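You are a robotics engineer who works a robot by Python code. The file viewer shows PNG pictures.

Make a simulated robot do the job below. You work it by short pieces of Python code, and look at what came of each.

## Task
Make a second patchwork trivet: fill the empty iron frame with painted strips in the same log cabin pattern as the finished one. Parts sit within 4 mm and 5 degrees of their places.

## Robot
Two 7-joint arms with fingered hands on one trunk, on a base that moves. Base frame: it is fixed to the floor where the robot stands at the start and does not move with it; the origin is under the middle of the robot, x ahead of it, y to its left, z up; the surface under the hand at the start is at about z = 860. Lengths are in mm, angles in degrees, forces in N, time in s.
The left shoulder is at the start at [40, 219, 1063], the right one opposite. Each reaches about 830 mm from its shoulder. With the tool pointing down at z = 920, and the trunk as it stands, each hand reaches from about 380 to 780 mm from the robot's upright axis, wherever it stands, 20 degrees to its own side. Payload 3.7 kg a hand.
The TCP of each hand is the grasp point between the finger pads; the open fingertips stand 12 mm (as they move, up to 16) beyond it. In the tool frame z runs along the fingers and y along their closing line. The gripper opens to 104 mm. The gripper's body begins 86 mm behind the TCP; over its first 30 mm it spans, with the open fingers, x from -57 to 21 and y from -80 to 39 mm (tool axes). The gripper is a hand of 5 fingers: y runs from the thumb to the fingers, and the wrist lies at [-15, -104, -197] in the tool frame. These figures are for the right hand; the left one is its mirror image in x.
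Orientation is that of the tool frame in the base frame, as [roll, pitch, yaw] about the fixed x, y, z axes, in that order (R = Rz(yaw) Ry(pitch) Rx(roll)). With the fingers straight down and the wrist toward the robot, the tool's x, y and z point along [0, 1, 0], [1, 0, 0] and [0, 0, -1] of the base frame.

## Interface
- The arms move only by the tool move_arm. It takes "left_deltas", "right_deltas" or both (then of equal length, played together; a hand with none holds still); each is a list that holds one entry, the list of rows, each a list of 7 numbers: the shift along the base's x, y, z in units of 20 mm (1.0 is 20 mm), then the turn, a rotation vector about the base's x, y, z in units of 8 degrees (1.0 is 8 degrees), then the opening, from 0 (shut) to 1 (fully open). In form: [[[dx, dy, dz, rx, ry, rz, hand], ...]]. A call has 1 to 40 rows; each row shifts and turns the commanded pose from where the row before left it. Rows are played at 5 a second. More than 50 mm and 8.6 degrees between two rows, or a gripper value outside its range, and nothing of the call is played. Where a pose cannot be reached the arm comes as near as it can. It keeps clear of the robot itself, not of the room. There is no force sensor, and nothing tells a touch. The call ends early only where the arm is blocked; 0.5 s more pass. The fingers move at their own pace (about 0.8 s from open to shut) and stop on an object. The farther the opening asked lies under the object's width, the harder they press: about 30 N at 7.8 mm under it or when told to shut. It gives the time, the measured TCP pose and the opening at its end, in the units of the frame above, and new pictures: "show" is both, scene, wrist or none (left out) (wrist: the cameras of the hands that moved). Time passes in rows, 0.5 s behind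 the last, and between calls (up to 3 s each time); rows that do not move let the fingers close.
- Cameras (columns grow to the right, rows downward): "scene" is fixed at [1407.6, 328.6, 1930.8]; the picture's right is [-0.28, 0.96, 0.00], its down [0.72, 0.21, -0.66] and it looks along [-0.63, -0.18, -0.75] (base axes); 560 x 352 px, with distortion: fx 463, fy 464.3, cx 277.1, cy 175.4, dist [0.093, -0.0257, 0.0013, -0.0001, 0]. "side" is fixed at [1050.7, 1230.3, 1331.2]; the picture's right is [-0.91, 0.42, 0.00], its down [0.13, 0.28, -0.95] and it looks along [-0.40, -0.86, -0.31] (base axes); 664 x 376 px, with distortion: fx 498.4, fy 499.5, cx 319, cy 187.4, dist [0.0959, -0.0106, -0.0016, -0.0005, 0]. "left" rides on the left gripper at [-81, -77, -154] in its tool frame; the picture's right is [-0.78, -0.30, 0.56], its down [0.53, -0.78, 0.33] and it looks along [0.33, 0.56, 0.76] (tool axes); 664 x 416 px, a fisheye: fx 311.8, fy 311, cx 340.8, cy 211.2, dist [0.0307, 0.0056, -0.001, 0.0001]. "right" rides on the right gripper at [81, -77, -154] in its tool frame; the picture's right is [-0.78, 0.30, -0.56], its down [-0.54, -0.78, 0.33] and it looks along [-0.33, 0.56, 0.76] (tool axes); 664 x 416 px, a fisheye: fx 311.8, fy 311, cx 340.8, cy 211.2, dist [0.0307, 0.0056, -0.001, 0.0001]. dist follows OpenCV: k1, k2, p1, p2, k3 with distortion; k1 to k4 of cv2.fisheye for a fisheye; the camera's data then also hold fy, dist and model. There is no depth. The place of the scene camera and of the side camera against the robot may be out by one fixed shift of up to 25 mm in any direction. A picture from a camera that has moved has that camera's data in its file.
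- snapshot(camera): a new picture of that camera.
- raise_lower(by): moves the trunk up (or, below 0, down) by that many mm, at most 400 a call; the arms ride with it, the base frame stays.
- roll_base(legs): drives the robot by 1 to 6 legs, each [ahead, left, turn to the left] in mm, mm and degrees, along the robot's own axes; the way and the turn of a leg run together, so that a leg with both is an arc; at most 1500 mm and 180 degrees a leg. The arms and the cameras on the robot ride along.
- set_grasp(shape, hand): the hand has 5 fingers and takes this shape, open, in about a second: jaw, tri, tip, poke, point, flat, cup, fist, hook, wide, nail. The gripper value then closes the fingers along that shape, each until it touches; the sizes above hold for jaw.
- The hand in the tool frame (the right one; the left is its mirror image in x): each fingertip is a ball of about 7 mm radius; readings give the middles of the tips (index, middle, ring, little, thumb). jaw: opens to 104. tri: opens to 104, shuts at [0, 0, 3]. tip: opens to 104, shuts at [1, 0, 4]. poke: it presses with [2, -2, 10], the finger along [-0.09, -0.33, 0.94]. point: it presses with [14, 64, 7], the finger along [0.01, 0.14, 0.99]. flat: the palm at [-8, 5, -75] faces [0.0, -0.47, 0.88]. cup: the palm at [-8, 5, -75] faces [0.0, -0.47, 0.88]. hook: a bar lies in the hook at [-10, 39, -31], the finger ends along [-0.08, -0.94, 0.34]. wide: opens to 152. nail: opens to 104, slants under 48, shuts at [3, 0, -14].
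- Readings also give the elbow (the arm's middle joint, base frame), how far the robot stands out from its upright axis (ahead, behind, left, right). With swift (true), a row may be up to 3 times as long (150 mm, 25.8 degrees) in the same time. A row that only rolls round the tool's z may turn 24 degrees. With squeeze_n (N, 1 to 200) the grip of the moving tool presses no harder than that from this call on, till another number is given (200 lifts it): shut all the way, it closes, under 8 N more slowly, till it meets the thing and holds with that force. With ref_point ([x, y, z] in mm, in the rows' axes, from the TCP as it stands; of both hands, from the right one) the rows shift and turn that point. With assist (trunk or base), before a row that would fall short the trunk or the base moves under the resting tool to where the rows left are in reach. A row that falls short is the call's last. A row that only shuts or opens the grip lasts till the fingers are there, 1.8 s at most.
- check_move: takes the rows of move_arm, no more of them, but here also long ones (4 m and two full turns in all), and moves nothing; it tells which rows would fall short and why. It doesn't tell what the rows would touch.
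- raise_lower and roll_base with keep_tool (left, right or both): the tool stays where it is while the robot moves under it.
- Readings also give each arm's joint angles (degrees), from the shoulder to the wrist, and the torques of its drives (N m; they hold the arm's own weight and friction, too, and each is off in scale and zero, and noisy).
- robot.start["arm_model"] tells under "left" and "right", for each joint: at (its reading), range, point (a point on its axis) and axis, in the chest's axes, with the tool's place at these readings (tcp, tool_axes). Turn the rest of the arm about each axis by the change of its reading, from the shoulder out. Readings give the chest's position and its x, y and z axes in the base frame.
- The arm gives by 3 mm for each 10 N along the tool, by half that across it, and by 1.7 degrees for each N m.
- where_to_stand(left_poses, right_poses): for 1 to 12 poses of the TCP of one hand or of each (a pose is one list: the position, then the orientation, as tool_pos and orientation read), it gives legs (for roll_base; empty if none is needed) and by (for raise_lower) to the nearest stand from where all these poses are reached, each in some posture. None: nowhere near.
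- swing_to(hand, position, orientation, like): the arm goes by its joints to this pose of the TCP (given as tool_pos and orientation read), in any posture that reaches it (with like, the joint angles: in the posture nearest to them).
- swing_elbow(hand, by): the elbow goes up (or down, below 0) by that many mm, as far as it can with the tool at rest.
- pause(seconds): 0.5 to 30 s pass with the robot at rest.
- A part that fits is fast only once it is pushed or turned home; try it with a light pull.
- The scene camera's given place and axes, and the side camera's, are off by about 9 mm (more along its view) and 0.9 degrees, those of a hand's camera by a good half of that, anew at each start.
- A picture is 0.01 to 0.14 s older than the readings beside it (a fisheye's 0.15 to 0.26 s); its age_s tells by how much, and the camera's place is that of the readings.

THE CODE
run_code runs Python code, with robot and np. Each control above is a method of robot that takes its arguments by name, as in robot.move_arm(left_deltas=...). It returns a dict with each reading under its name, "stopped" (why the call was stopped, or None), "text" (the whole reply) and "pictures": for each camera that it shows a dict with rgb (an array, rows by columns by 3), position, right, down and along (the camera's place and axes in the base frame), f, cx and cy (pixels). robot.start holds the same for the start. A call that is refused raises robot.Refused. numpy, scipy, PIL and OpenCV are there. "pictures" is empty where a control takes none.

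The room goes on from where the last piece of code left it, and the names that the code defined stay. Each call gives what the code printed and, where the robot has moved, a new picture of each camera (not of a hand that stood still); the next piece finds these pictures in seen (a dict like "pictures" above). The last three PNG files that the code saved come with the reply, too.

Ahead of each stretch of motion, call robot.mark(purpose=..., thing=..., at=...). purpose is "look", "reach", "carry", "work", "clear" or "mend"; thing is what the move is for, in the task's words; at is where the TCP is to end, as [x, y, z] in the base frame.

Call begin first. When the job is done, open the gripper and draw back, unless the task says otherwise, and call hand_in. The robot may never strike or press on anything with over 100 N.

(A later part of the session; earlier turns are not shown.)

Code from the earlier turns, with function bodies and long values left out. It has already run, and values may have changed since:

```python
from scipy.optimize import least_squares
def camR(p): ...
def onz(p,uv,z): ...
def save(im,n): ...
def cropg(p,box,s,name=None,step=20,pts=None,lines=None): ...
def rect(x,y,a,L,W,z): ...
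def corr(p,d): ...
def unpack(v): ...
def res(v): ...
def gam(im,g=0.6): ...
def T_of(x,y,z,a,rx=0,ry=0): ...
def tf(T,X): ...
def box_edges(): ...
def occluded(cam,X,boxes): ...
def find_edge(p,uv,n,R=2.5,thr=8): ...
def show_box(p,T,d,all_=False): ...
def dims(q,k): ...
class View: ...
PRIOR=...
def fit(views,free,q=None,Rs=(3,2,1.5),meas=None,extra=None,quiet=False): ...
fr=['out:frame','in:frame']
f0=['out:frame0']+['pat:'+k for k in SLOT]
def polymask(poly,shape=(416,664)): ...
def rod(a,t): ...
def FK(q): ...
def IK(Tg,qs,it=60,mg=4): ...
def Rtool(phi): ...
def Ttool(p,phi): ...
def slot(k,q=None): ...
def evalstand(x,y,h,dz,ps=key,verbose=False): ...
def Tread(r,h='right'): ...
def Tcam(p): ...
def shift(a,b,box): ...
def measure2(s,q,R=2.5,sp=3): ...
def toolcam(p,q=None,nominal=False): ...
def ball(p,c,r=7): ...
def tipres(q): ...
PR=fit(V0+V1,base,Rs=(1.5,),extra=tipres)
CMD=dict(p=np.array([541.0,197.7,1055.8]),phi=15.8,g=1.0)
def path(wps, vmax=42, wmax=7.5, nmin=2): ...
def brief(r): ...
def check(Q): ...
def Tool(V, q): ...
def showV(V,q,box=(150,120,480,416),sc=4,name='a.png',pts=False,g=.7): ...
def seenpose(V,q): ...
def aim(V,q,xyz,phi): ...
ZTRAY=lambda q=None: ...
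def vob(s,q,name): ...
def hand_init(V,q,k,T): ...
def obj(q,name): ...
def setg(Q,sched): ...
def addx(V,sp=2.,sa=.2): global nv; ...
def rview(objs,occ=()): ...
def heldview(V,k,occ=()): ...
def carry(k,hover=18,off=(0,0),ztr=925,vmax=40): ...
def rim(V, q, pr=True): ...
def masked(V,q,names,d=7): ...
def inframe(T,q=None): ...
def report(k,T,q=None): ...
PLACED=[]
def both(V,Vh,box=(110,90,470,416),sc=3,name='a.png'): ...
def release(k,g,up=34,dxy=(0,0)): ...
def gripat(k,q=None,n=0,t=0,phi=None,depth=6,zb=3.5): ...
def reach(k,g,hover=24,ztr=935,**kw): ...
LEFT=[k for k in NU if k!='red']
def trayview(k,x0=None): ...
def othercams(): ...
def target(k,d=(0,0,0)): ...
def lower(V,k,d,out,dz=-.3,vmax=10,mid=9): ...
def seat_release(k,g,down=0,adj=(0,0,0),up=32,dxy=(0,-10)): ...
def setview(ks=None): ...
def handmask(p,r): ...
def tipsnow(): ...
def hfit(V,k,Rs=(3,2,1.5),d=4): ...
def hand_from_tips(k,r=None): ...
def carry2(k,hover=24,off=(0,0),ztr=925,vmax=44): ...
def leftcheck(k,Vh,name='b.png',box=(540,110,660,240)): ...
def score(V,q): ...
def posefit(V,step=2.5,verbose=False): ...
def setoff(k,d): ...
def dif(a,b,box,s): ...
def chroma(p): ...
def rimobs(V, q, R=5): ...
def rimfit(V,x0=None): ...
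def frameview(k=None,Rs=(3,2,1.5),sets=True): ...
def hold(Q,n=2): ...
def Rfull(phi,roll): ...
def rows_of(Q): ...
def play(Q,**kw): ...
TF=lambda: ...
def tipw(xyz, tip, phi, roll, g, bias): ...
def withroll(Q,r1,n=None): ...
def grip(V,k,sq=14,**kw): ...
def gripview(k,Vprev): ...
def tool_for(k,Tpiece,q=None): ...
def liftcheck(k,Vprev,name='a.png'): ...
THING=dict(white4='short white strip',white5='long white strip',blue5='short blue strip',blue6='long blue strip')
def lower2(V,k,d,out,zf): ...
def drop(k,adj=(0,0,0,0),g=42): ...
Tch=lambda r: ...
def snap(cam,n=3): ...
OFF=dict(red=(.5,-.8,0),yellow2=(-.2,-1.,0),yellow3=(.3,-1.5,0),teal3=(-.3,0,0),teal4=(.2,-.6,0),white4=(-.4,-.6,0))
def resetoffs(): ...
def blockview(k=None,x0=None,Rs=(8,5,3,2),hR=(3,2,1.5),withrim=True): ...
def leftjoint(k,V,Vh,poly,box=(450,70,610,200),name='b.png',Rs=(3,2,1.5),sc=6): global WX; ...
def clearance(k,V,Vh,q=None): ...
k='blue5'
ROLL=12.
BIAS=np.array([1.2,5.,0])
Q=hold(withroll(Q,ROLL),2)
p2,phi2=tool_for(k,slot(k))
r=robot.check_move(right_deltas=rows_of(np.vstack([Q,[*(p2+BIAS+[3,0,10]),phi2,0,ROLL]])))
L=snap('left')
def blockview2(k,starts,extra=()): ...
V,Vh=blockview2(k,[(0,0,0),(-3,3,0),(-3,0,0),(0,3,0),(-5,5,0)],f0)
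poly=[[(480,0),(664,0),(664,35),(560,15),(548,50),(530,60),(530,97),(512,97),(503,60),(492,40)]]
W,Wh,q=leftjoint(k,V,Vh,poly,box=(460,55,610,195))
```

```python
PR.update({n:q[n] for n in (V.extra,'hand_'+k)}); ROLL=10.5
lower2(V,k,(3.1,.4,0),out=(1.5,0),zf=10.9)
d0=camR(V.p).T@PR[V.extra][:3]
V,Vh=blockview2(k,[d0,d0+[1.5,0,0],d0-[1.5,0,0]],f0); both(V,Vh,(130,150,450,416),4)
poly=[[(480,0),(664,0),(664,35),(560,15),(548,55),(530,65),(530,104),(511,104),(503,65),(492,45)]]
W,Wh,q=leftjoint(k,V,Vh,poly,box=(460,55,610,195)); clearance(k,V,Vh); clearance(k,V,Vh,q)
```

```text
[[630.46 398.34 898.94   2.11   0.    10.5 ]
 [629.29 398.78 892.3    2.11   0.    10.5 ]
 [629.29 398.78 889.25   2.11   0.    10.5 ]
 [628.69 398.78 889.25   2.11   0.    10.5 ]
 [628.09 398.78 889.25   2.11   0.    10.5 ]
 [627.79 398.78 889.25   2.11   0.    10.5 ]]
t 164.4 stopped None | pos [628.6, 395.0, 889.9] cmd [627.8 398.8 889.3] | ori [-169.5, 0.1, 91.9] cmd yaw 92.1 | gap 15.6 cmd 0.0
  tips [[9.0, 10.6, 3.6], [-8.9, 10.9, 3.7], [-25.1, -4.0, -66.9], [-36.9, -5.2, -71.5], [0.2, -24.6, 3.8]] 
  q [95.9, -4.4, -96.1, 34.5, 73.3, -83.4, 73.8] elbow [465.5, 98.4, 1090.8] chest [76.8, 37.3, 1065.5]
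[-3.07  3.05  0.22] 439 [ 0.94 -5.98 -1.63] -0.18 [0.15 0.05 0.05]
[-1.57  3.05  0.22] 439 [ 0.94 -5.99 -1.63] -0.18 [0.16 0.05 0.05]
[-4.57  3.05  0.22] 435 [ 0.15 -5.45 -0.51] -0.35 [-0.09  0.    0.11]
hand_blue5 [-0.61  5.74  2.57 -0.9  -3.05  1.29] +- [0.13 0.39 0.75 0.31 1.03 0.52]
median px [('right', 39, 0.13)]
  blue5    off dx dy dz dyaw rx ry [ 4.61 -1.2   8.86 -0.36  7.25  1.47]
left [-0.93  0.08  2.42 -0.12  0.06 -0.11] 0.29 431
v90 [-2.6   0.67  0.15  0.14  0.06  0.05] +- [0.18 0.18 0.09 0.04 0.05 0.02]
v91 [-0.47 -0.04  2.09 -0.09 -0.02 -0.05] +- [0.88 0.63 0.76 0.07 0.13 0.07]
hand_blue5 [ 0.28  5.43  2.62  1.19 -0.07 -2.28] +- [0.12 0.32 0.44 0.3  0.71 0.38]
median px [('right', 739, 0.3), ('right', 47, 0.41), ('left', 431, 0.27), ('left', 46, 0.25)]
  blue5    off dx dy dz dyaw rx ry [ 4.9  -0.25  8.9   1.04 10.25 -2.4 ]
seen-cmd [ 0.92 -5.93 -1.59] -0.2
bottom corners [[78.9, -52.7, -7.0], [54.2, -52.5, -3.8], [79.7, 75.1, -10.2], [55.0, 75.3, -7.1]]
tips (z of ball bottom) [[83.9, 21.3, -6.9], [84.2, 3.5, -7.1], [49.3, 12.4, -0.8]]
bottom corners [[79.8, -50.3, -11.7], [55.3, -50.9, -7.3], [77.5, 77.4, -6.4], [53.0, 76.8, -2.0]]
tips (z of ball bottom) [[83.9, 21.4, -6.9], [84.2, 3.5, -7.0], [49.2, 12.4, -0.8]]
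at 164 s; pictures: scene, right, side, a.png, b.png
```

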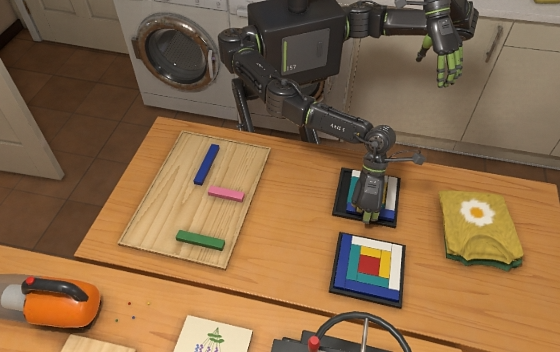

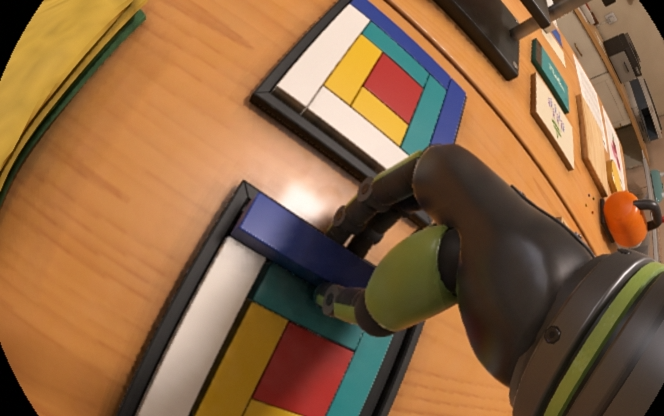

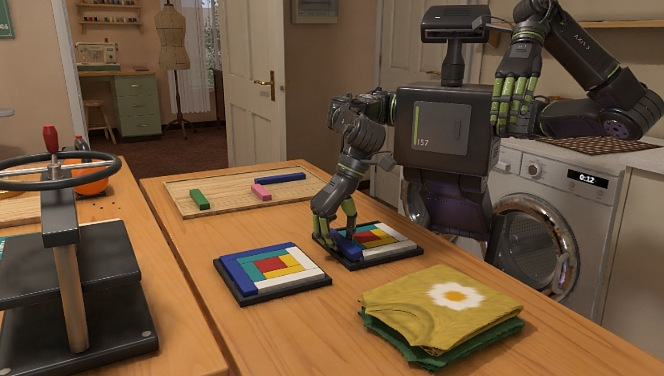

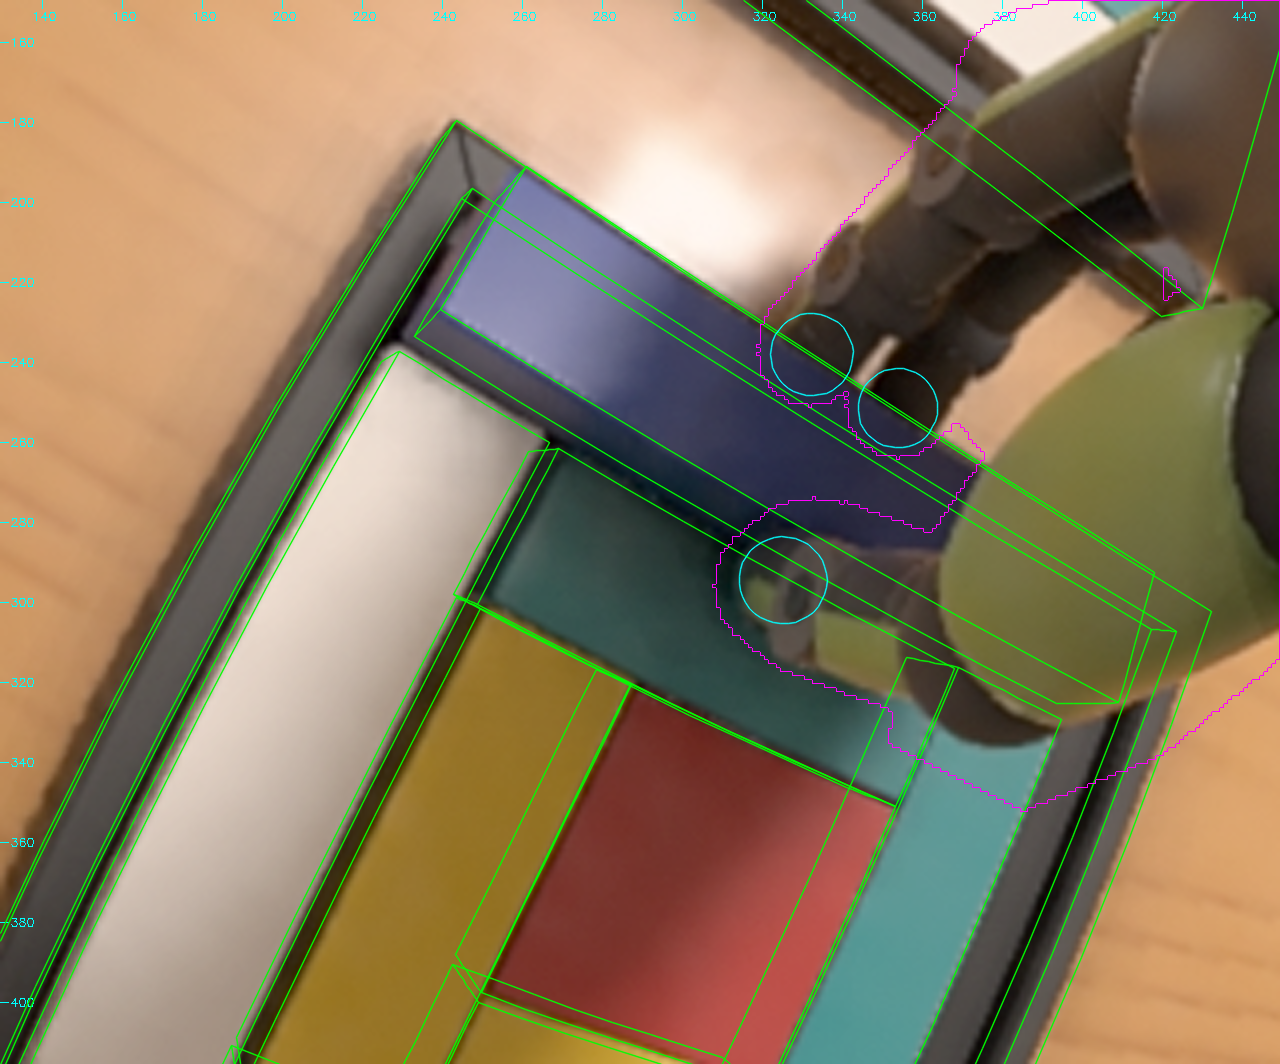

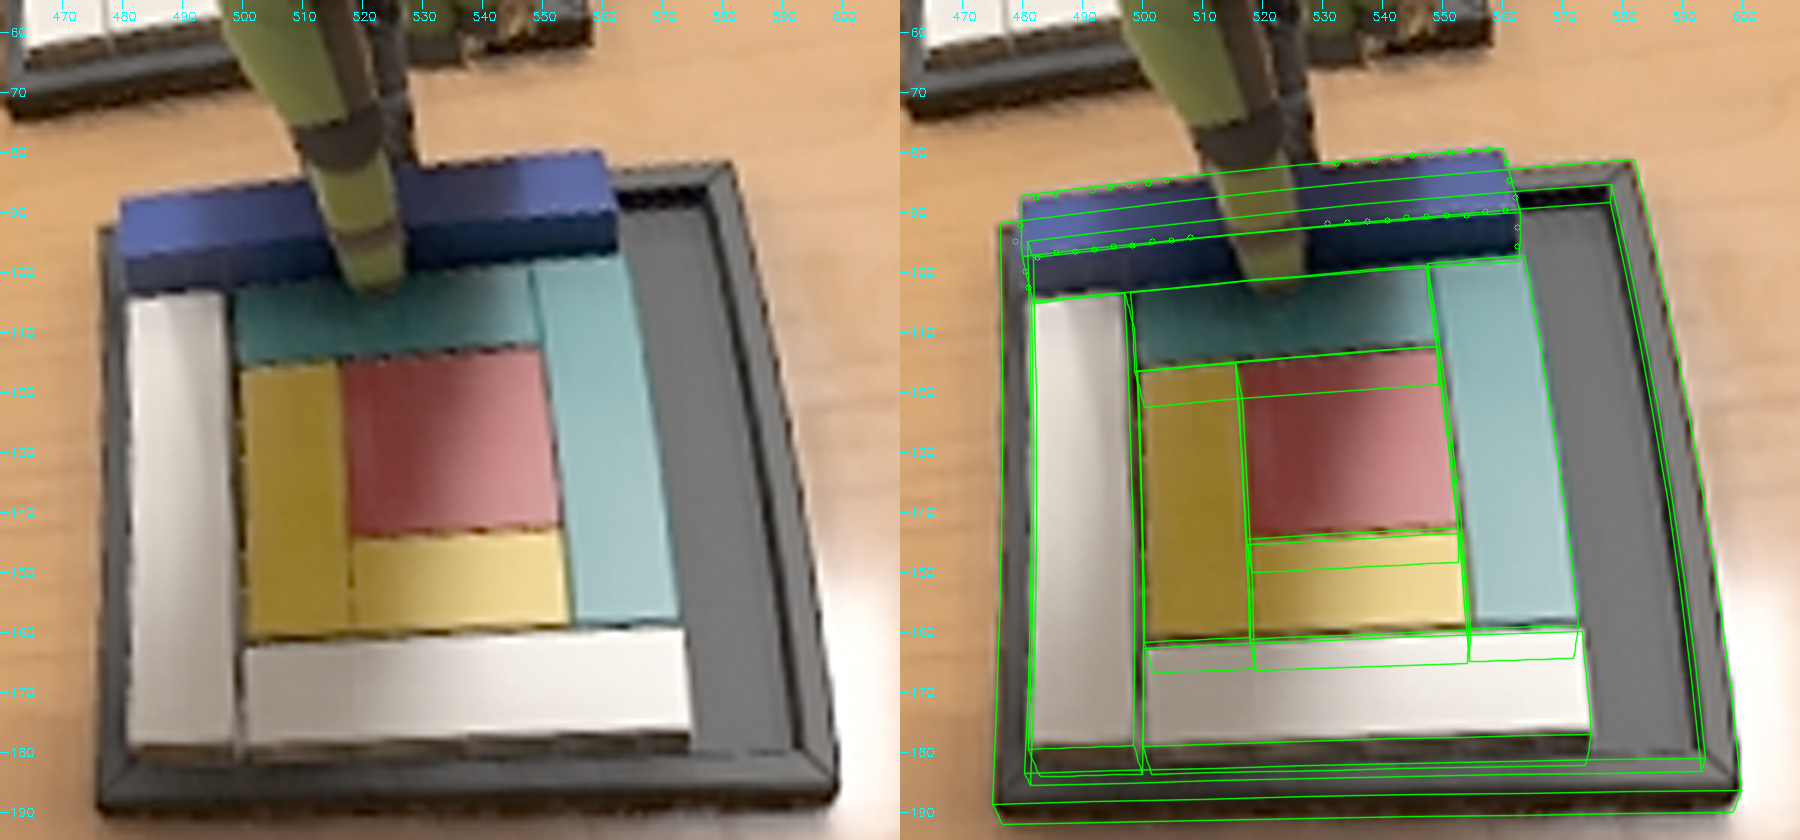

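```python
PR['hand_'+k]=np.array([0.31,6.29,2.66,-0.07,2.54,-0.39])
def setseen(V,d,dphi):
    f=lambda x:np.r_[(seenpose(V,{**PR,V.extra:x})[0]-V.cmd['p']-d)*10,(seenpose(V,{**PR,V.extra:x})[1]-V.cmd['phi']-dphi)*10,x[3:]-np.array([.1,-.03,-.02])]
    PR[V.extra]=least_squares(f,PR[V.extra]).x
setseen(V,np.array([-.5,-5.45,.45]),-.4); report(k,Vh.ob(PR,'hand:'+k)[0]); clearance(k,V,Vh)
pc=V.camera(PR); pc['rgb']=gam(pc['rgb'],.45)
Ls=sum([show_box(pc,*obj(PR,n))for n in ['set:white5','set:teal3','set:red','set:yellow3','set:teal4','out:frame']],[])+show_box(pc,*Vh.ob(PR,'hand:'+k))+show_box(pc,*obj(PR,'in:frame'),True)
box=(205,170,305,310)
save(np.hstack([cropg(pc,box,8,step=10),cropg(pc,box,8,step=10,lines=Ls)]),'a.png')
showV(V,PR,(100,0,480,416),3,'b.png');
```

```text
blue5    off dx dy dz dyaw rx ry [ 2.67  0.32 11.15 -0.06 12.96 -0.3 ]
bottom corners [[75.5, -50.6, -7.6], [51.2, -50.6, -2.0], [75.6, 77.2, -6.9], [51.4, 77.2, -1.3]]
tips (z of ball bottom) [[82.5, 21.9, -4.9], [82.8, 4.0, -5.0], [47.8, 13.0, 1.3]]
at 164 s; pictures: a.png, b.png
```

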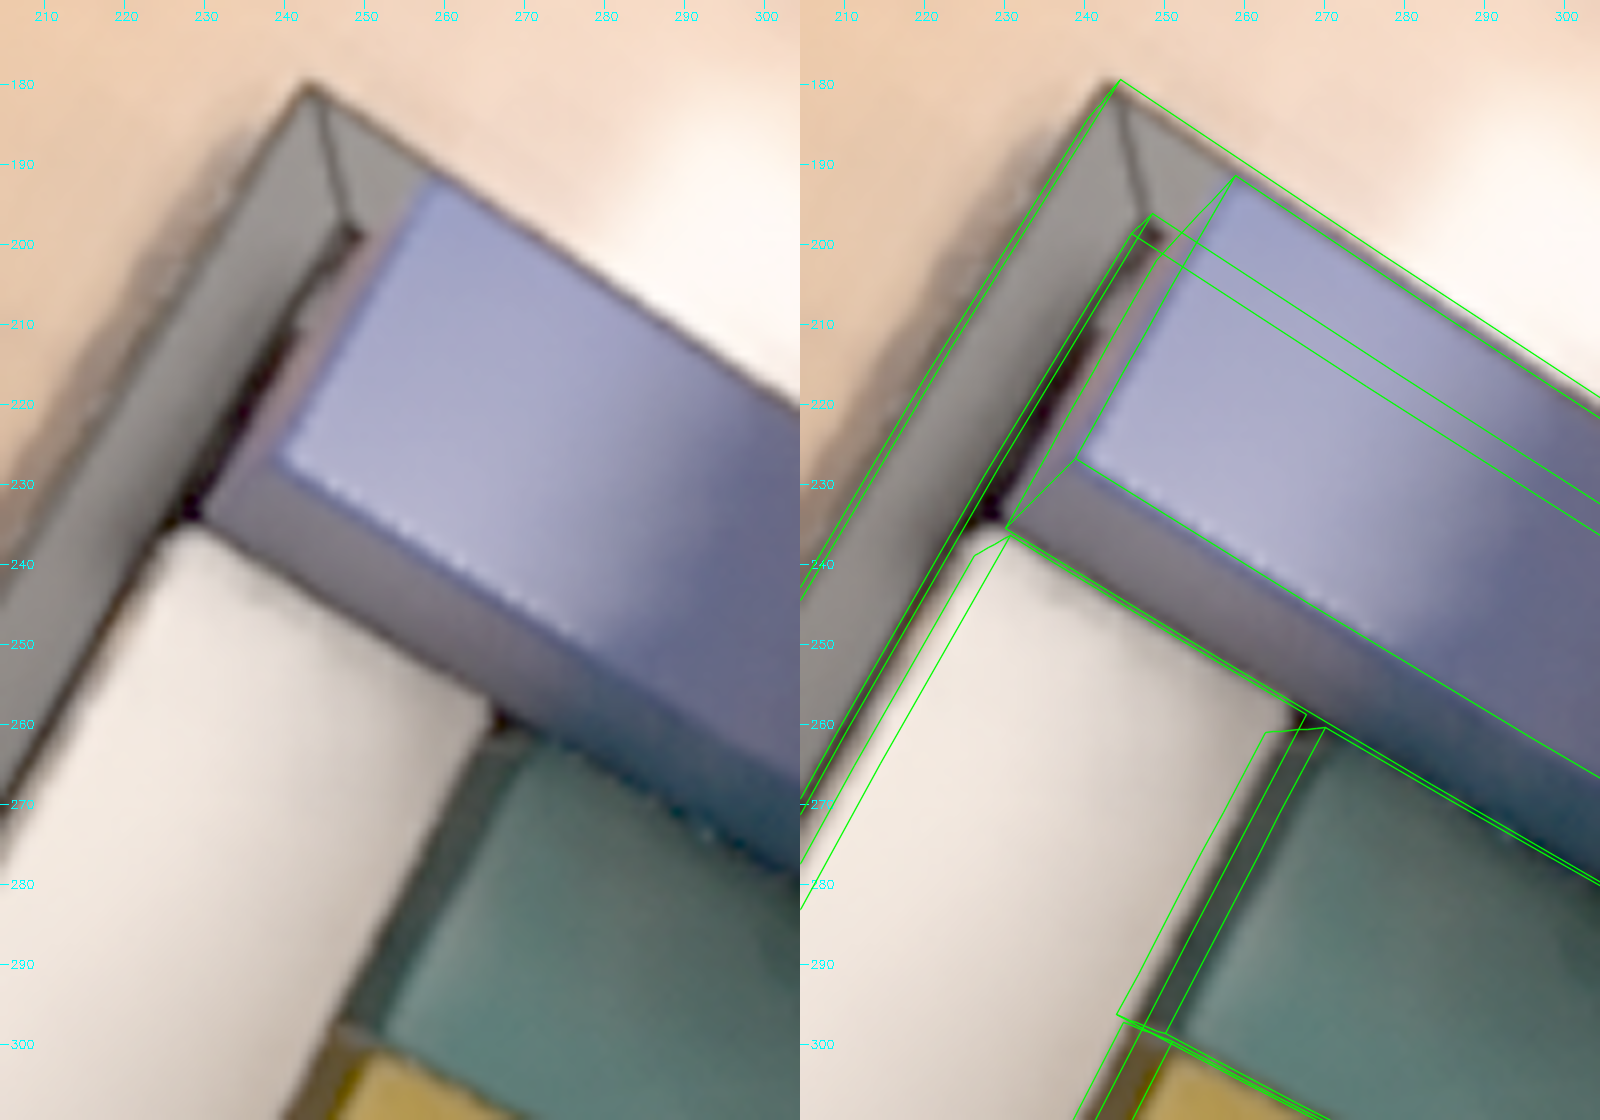

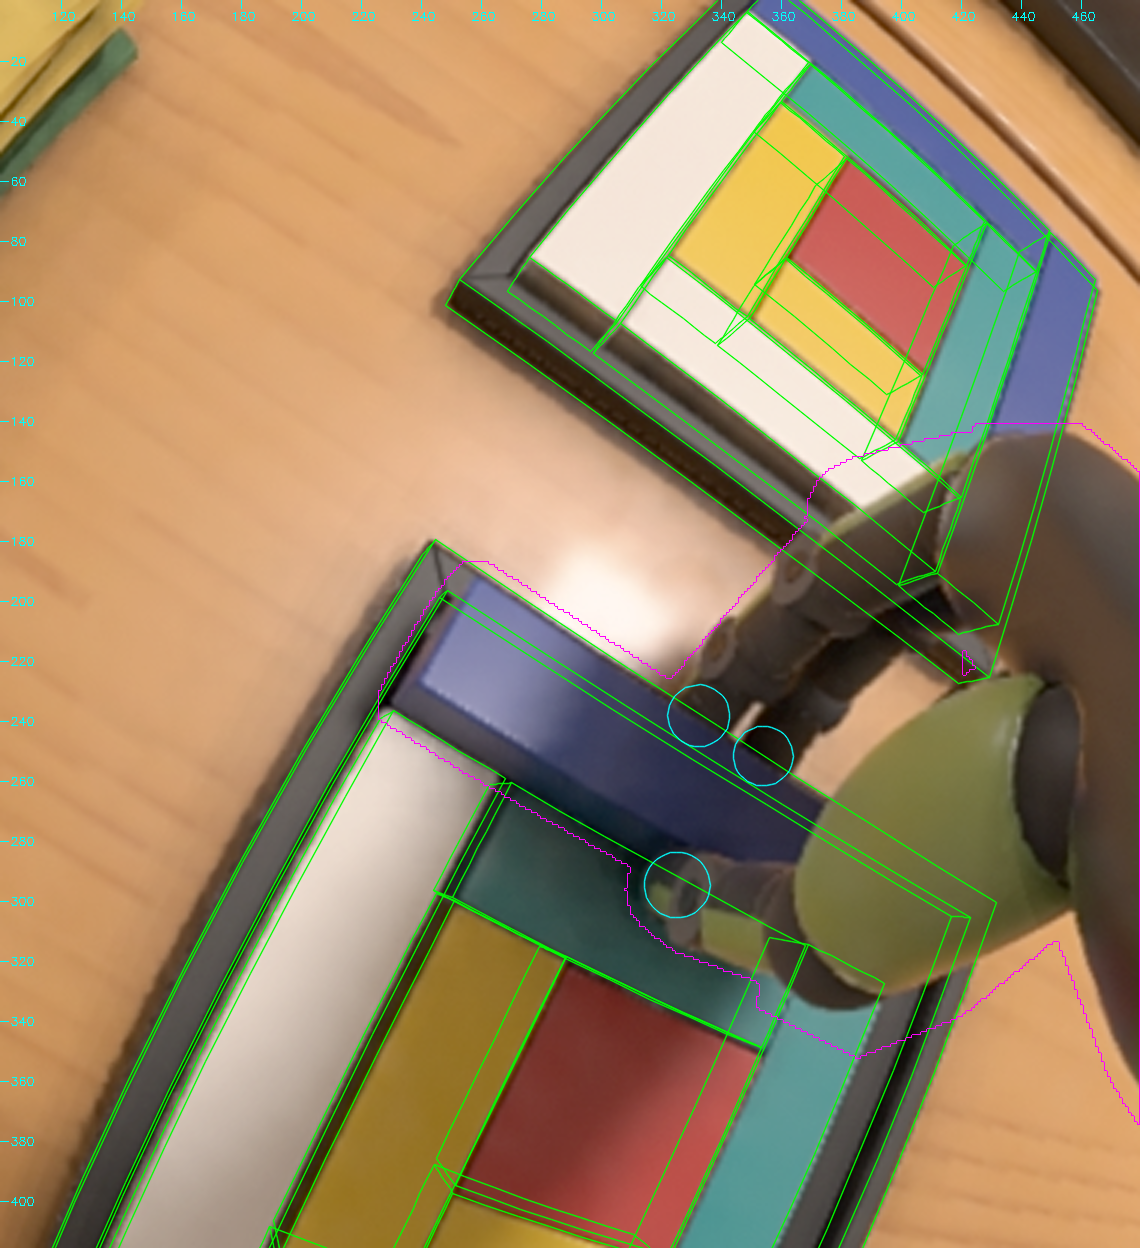

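```python
drop(k,g=66); OFF.update(blue5=(0,.2,0),white5=(-.1,.6,0)); resetoffs()
d0=camR(V.p).T@PR[V.extra][:3]
V,_=blockview2(None,[d0,d0+[1,0,-1]],f0); both(V,None,(130,150,450,416),4)
poly=[[(480,0),(664,0),(664,35),(560,15),(548,55),(532,65),(532,115),(511,115),(503,65),(492,45)]]
W,Wh,q=leftjoint(None,V,None,poly,box=(460,55,610,195))
```

```text
t 166.0 stopped None | pos [628.4, 395.1, 889.9] cmd [627.8 398.8 889.3] | ori [-169.5, 0.1, 91.9] cmd yaw 92.1 | gap 66.8 cmd 66.0
  tips [[8.5, 39.4, 3.7], [-8.5, 39.9, 3.9], [-25.8, -7.4, -55.7], [-36.0, -7.5, -61.8], [-0.2, -41.3, 2.6]] 
  q [95.9, -4.5, -96.1, 34.5, 73.3, -83.4, 73.8] elbow [463.5, 101.3, 1095.3] chest [76.8, 37.3, 1065.5]
[-2.44  2.25  0.58] 503 [-0.48 -5.67 -0.62] -0.27 [ 0.   -0.03  0.09]
[-1.44  2.25 -0.42] 503 [-0.47 -5.67 -0.62] -0.27 [ 0.   -0.03  0.09]
left [-2.61  0.28  2.9  -0.13  0.25 -0.12] 0.29 500
at 166 s; pictures: scene, right, side, a.png, b.png
```

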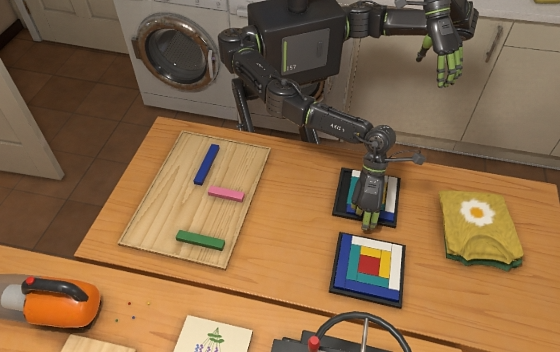

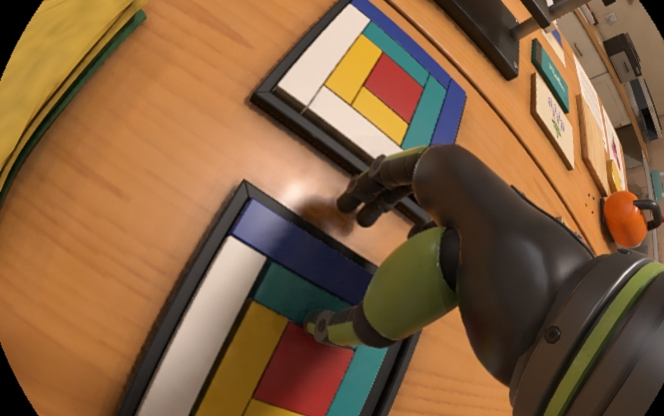

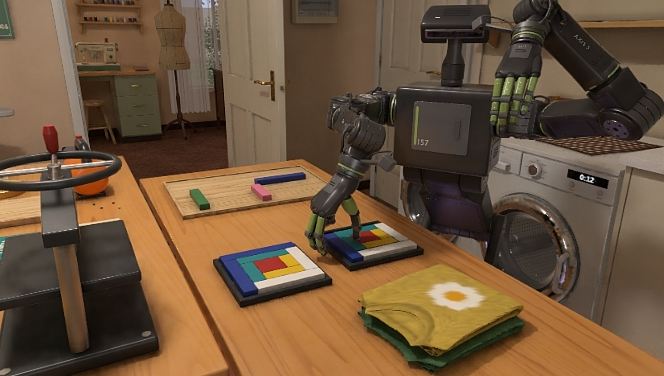

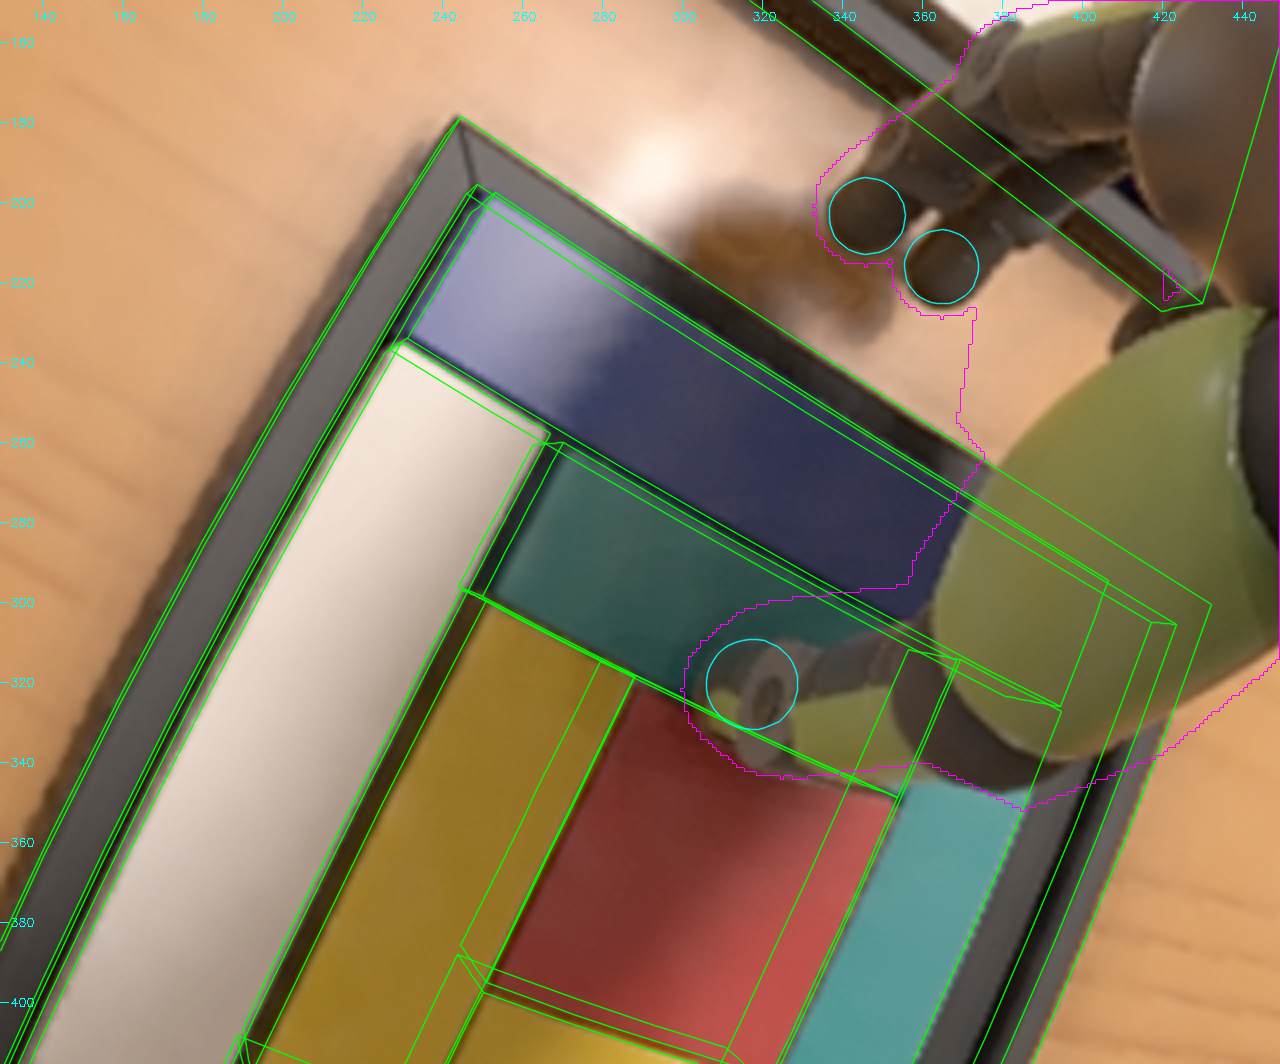

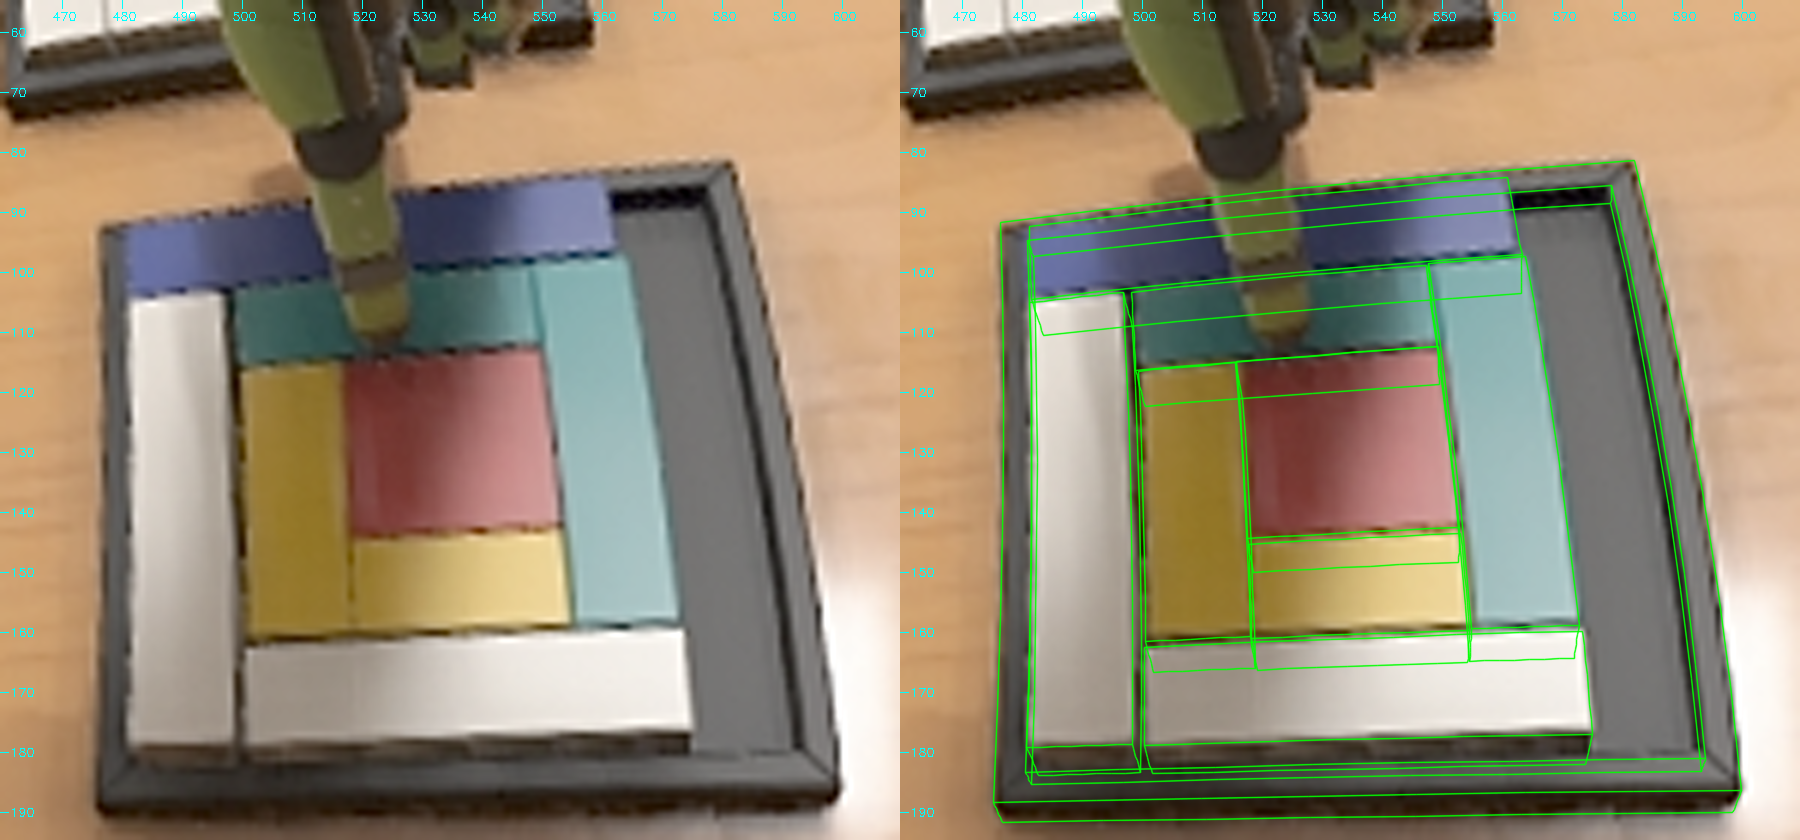

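```python
s=CMD['p']; e=s+[-4,-6,38]
robot.mark(purpose='clear',thing=THING[k],at=[float(x) for x in e.round()])
Q=setg(path([(s[0],s[1],s[2]+18,CMD['phi'],0),(*e,CMD['phi']+1,0)],vmax=20),[]); Q=withroll(Q,8); play(Q)
k='blue6'; ROLL=-3.; TB=np.array([1.,2.8,-1])
Q,p=reach(k,44,hover=22,ztr=926,depth=5.5,zb=3.3,t=1.3); Q=hold(withroll(Q,ROLL,8),2)
r=robot.check_move(right_deltas=rows_of(Q)); print(r['text']); assert 'every row is in reach' in r['text']
robot.mark(purpose='reach',thing=THING[k],at=[float(x) for x in p.round()])
play(Q)
V=rview(['tray:'+s for s in LEFT]+['out:frame','out:frame0']+f0[1:]+['set:'+s for s in PLACED]); PRIOR[V.extra][1][:3]=4; PR[V.extra]=np.array([0,-5,1,0,-.1,0.])
q=fit([V],[V.extra],Rs=(5,3,2,1.5)); PR.update(q); print('seen-cmd',seenpose(V,q)[0]-V.cmd['p'],seenpose(V,q)[1]-V.cmd['phi'])
showV(V,PR,(150,0,540,416),3,pts=True,g=.55);
W,Wh,q=leftjoint(None,V,None,[],box=(460,65,610,200))
```

```text
t 167.6 stopped None | pos [625.6, 390.1, 928.2] cmd [623.8 392.8 927.3] | ori [-171.7, 0.2, 93.0] cmd yaw 93.1 | gap 66.9 cmd 66.0
  tips [[8.5, 39.4, 3.7], [-8.5, 39.9, 3.9], [-24.3, -7.1, -54.3], [-36.0, -7.5, -61.8], [-0.2, -41.3, 2.6]] 
  q [99.6, -1.7, -94.9, 41.1, 72.4, -86.5, 75.4] elbow [473.3, 86.6, 1114.6] chest [76.8, 37.3, 1065.5]
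every row is in reach
right fingertips at the last pose, as now bent (base frame): [[562.0, -64.0, 902.0], [580.0, -64.0, 902.0], [597.0, -114.0, 959.0], [608.0, -115.0, 966.0], [572.0, -145.0, 899.0]]
t 171.6 stopped None | pos [572.7, -105.1, 904.8] cmd [ 571.6 -101.4  903.8] | ori [177.1, 0.1, -179.5] cmd yaw 180.7 | gap 43.3 cmd 44.0
  tips [[7.5, 29.0, 4.5], [-9.0, 29.4, 3.2], [-24.3, -7.1, -54.3], [-36.0, -7.5, -61.8], [-0.1, -29.9, 3.4]] 
  q [98.0, 105.0, -89.5, 113.6, 120.8, -70.7, -49.1] elbow [367.2, -409.2, 1052.7] chest [76.0, 35.8, 1062.2]
v94 [ 2.4  -4.91 -2.5  -0.06 -0.15 -0.01] +- [0.41 0.19 0.66 0.05 0.04 0.04]
median px [('right', 571, 0.21)]
seen-cmd [ 0.29 -5.31  4.03] -0.15032791197872086
left [-2.51  0.3   2.06 -0.1   0.14  0.03] 0.27 585
at 172 s; pictures: scene, right, side, a.png, b.png
```

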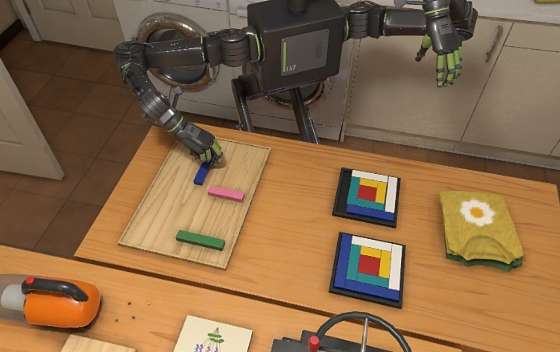

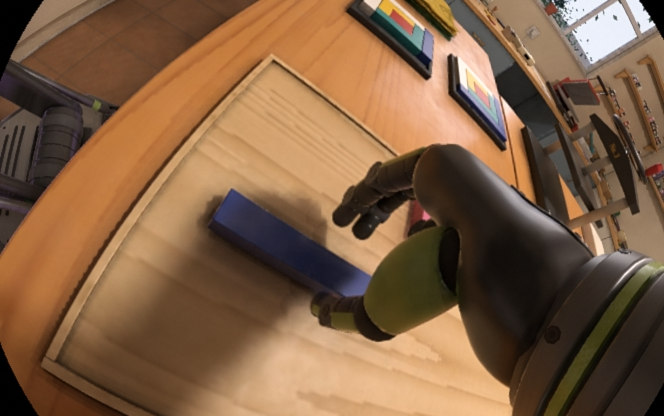

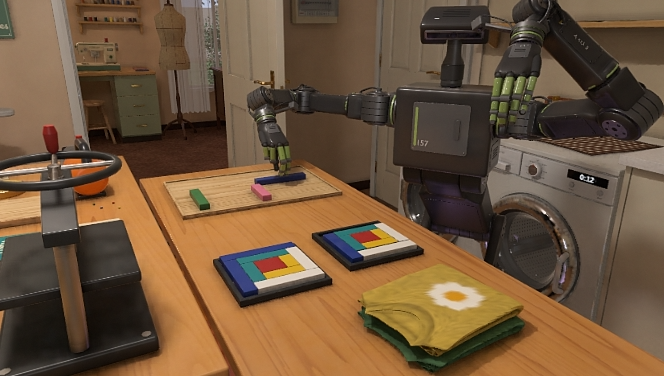

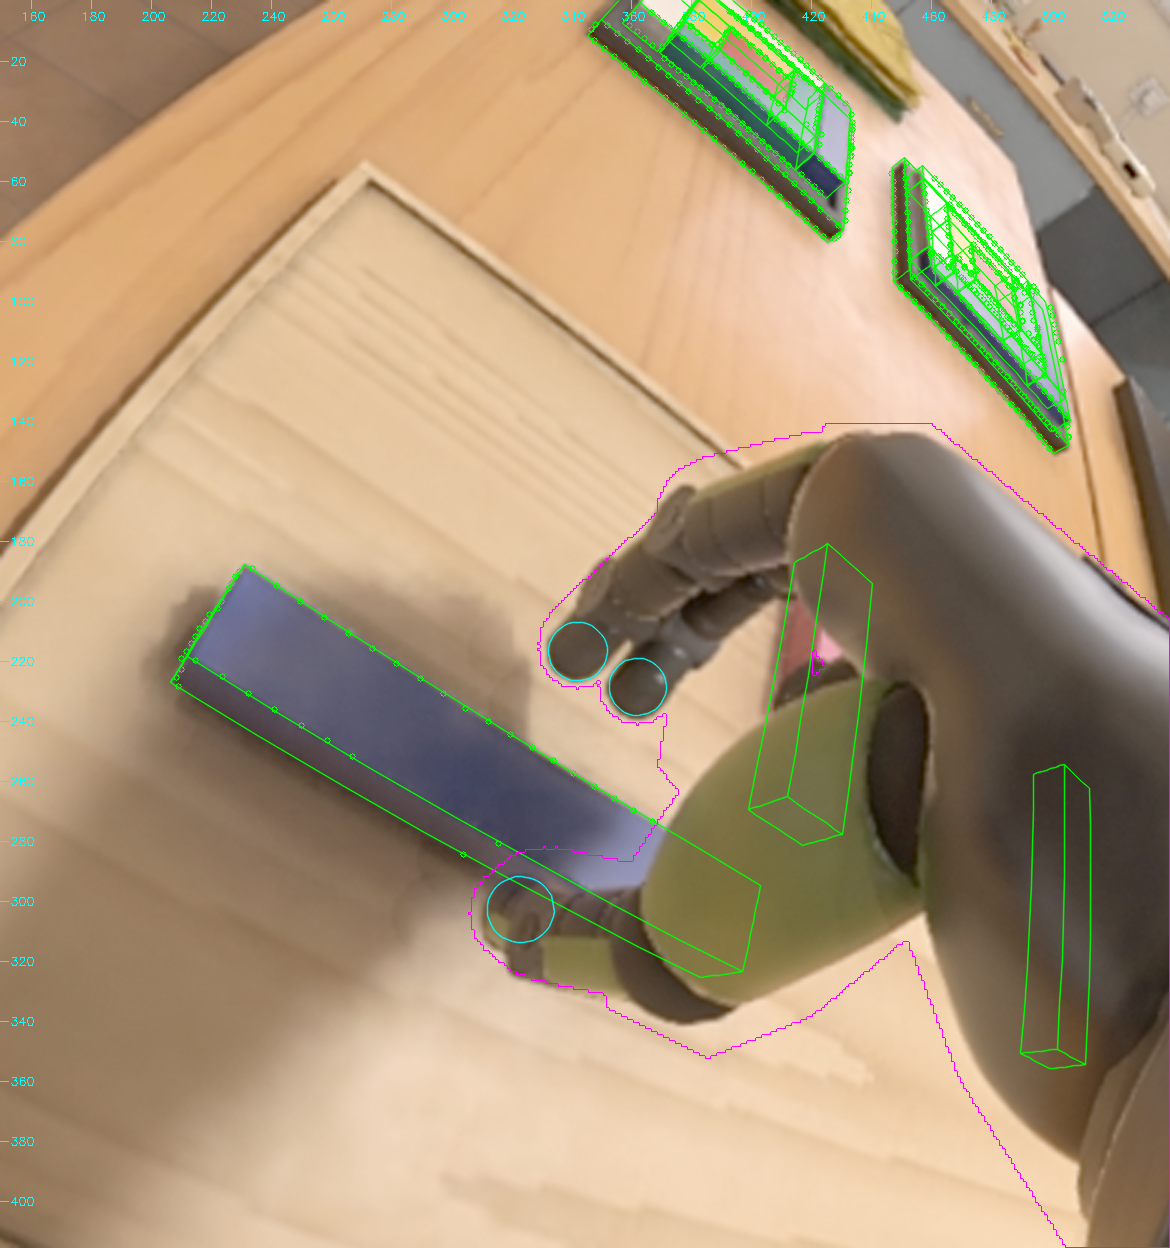

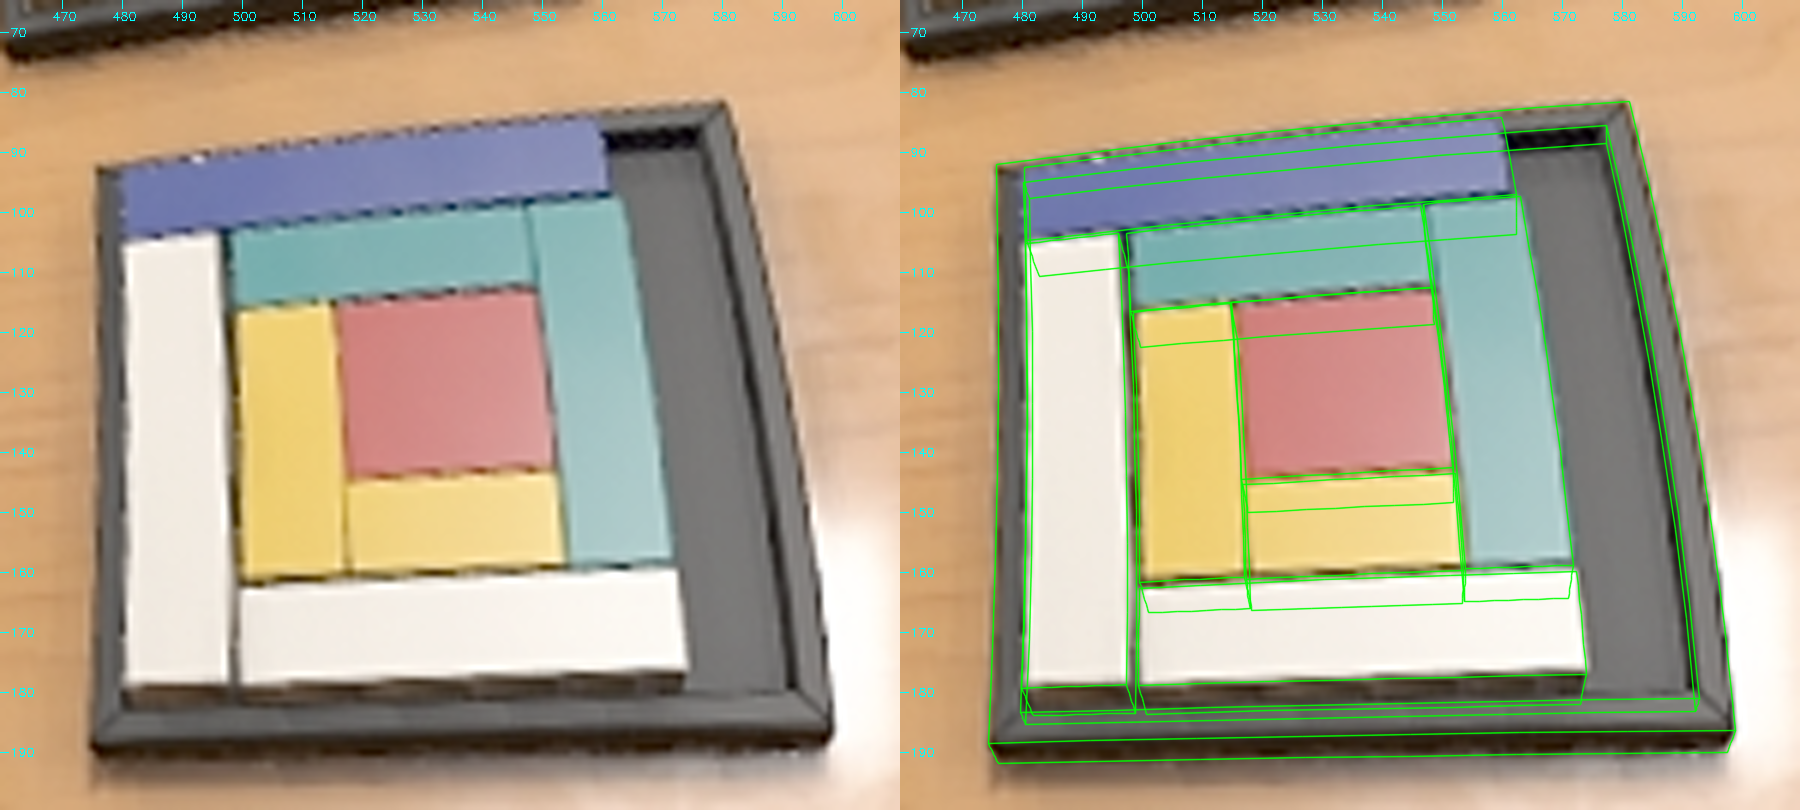

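```python
ex=lambda q:np.array([(seenpose(V,q)[0][2]-V.cmd['p'][2]-1.6)/.15])
q=fit([V],[V.extra],Rs=(2,1.5,1.5),extra=ex); PR.update(q); print('seen-cmd',seenpose(V,q)[0]-V.cmd['p'],seenpose(V,q)[1]-V.cmd['phi'])
V2=View('right',V.p,['tray:blue6'],V.mask); V2.extra=V.extra; old=PR[k].copy(); PR.update(fit([V2],[k],Rs=(2,1.5))); print(PR[k]-old)
assert np.abs(PR[k]-old).max()<2
grip(V,k,t=1.0,depth=5.4,zb=3.3)
Vp=V
V=rview(['out:frame','out:frame0']+f0[1:]+['set:'+s for s in PLACED]); PR[V.extra]=PR[Vp.extra].copy()
PRIOR[V.extra]=(PR[Vp.extra].copy(),np.r_[[.7]*3,[.15]*3]); PR.update(fit([V],[V.extra],Rs=(3,2,1.5)))
print('seen-cmd',seenpose(V,PR)[0]-V.cmd['p'],seenpose(V,PR)[1]-V.cmd['phi'])
T=obj(PR,'tray:'+k)[0]
if (np.linalg.inv(Tool(V,PR))@T)[0,0]<0: T=T@T_of(0,0,0,180)
hand_init(V,PR,k,T); print('expected',PR['hand_'+k]); hand_from_tips(k); PRIOR['hand_'+k][1][:]=[2,1.5,.7,2,2,.6]
Vh=hfit(V,k,Rs=(3,2,1.5)); showV(Vh,PR,(180,140,410,340),5,'a.png',pts=True,g=.5);
```

```text
v94 [ 1.05 -4.48 -0.1   0.1  -0.03  0.09] +- [0.16 0.14 0.16 0.02 0.03 0.03]
median px [('right', 581, 0.23)]
seen-cmd [ 0.3  -4.05  1.67] -0.17713926688480797
blue6 [ 570.53 -105.5     0.25] +- [0.1  0.12 0.16]
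median px [('right', 44, 0.46)]
[-0.08  0.03 -0.42]
[ 570.23 -100.45  881.26   90.43    0.     -3.  ]
t 174.2 stopped None | pos [569.6, -103.4, 881.2] cmd [ 570.2 -100.5  881.3] | ori [176.9, -0.1, -180.0] cmd yaw 180.4 | gap 17.2 cmd 0.0
  tips [[9.3, 14.1, 5.2], [-8.1, 14.9, 4.0], [-25.4, -6.5, -57.8], [-36.2, -8.3, -63.9], [0.8, -20.0, 3.2]] 
  q [100.6, 105.8, -96.3, 114.6, 118.8, -67.3, -50.4] elbow [364.1, -409.4, 1047.9] chest [76.3, 35.4, 1064.4]
v96 [ 1.14 -5.31 -0.2   0.01 -0.2  -0.02] +- [0.52 0.59 0.59 0.05 0.04 0.05]
median px [('right', 474, 0.21)]
seen-cmd [ 0.2  -5.28  2.41] -0.2861005793389495
expected [-0.1  -0.3   1.35  0.11  2.9   0.3 ]
hand_blue6 [-0.74  3.    1.17  0.33  4.49  0.53] +- [0.14 0.4  0.61 0.33 0.61 0.5 ]
median px [('right', 35, 0.15)]
at 174 s; pictures: scene, right, side, a.png
```

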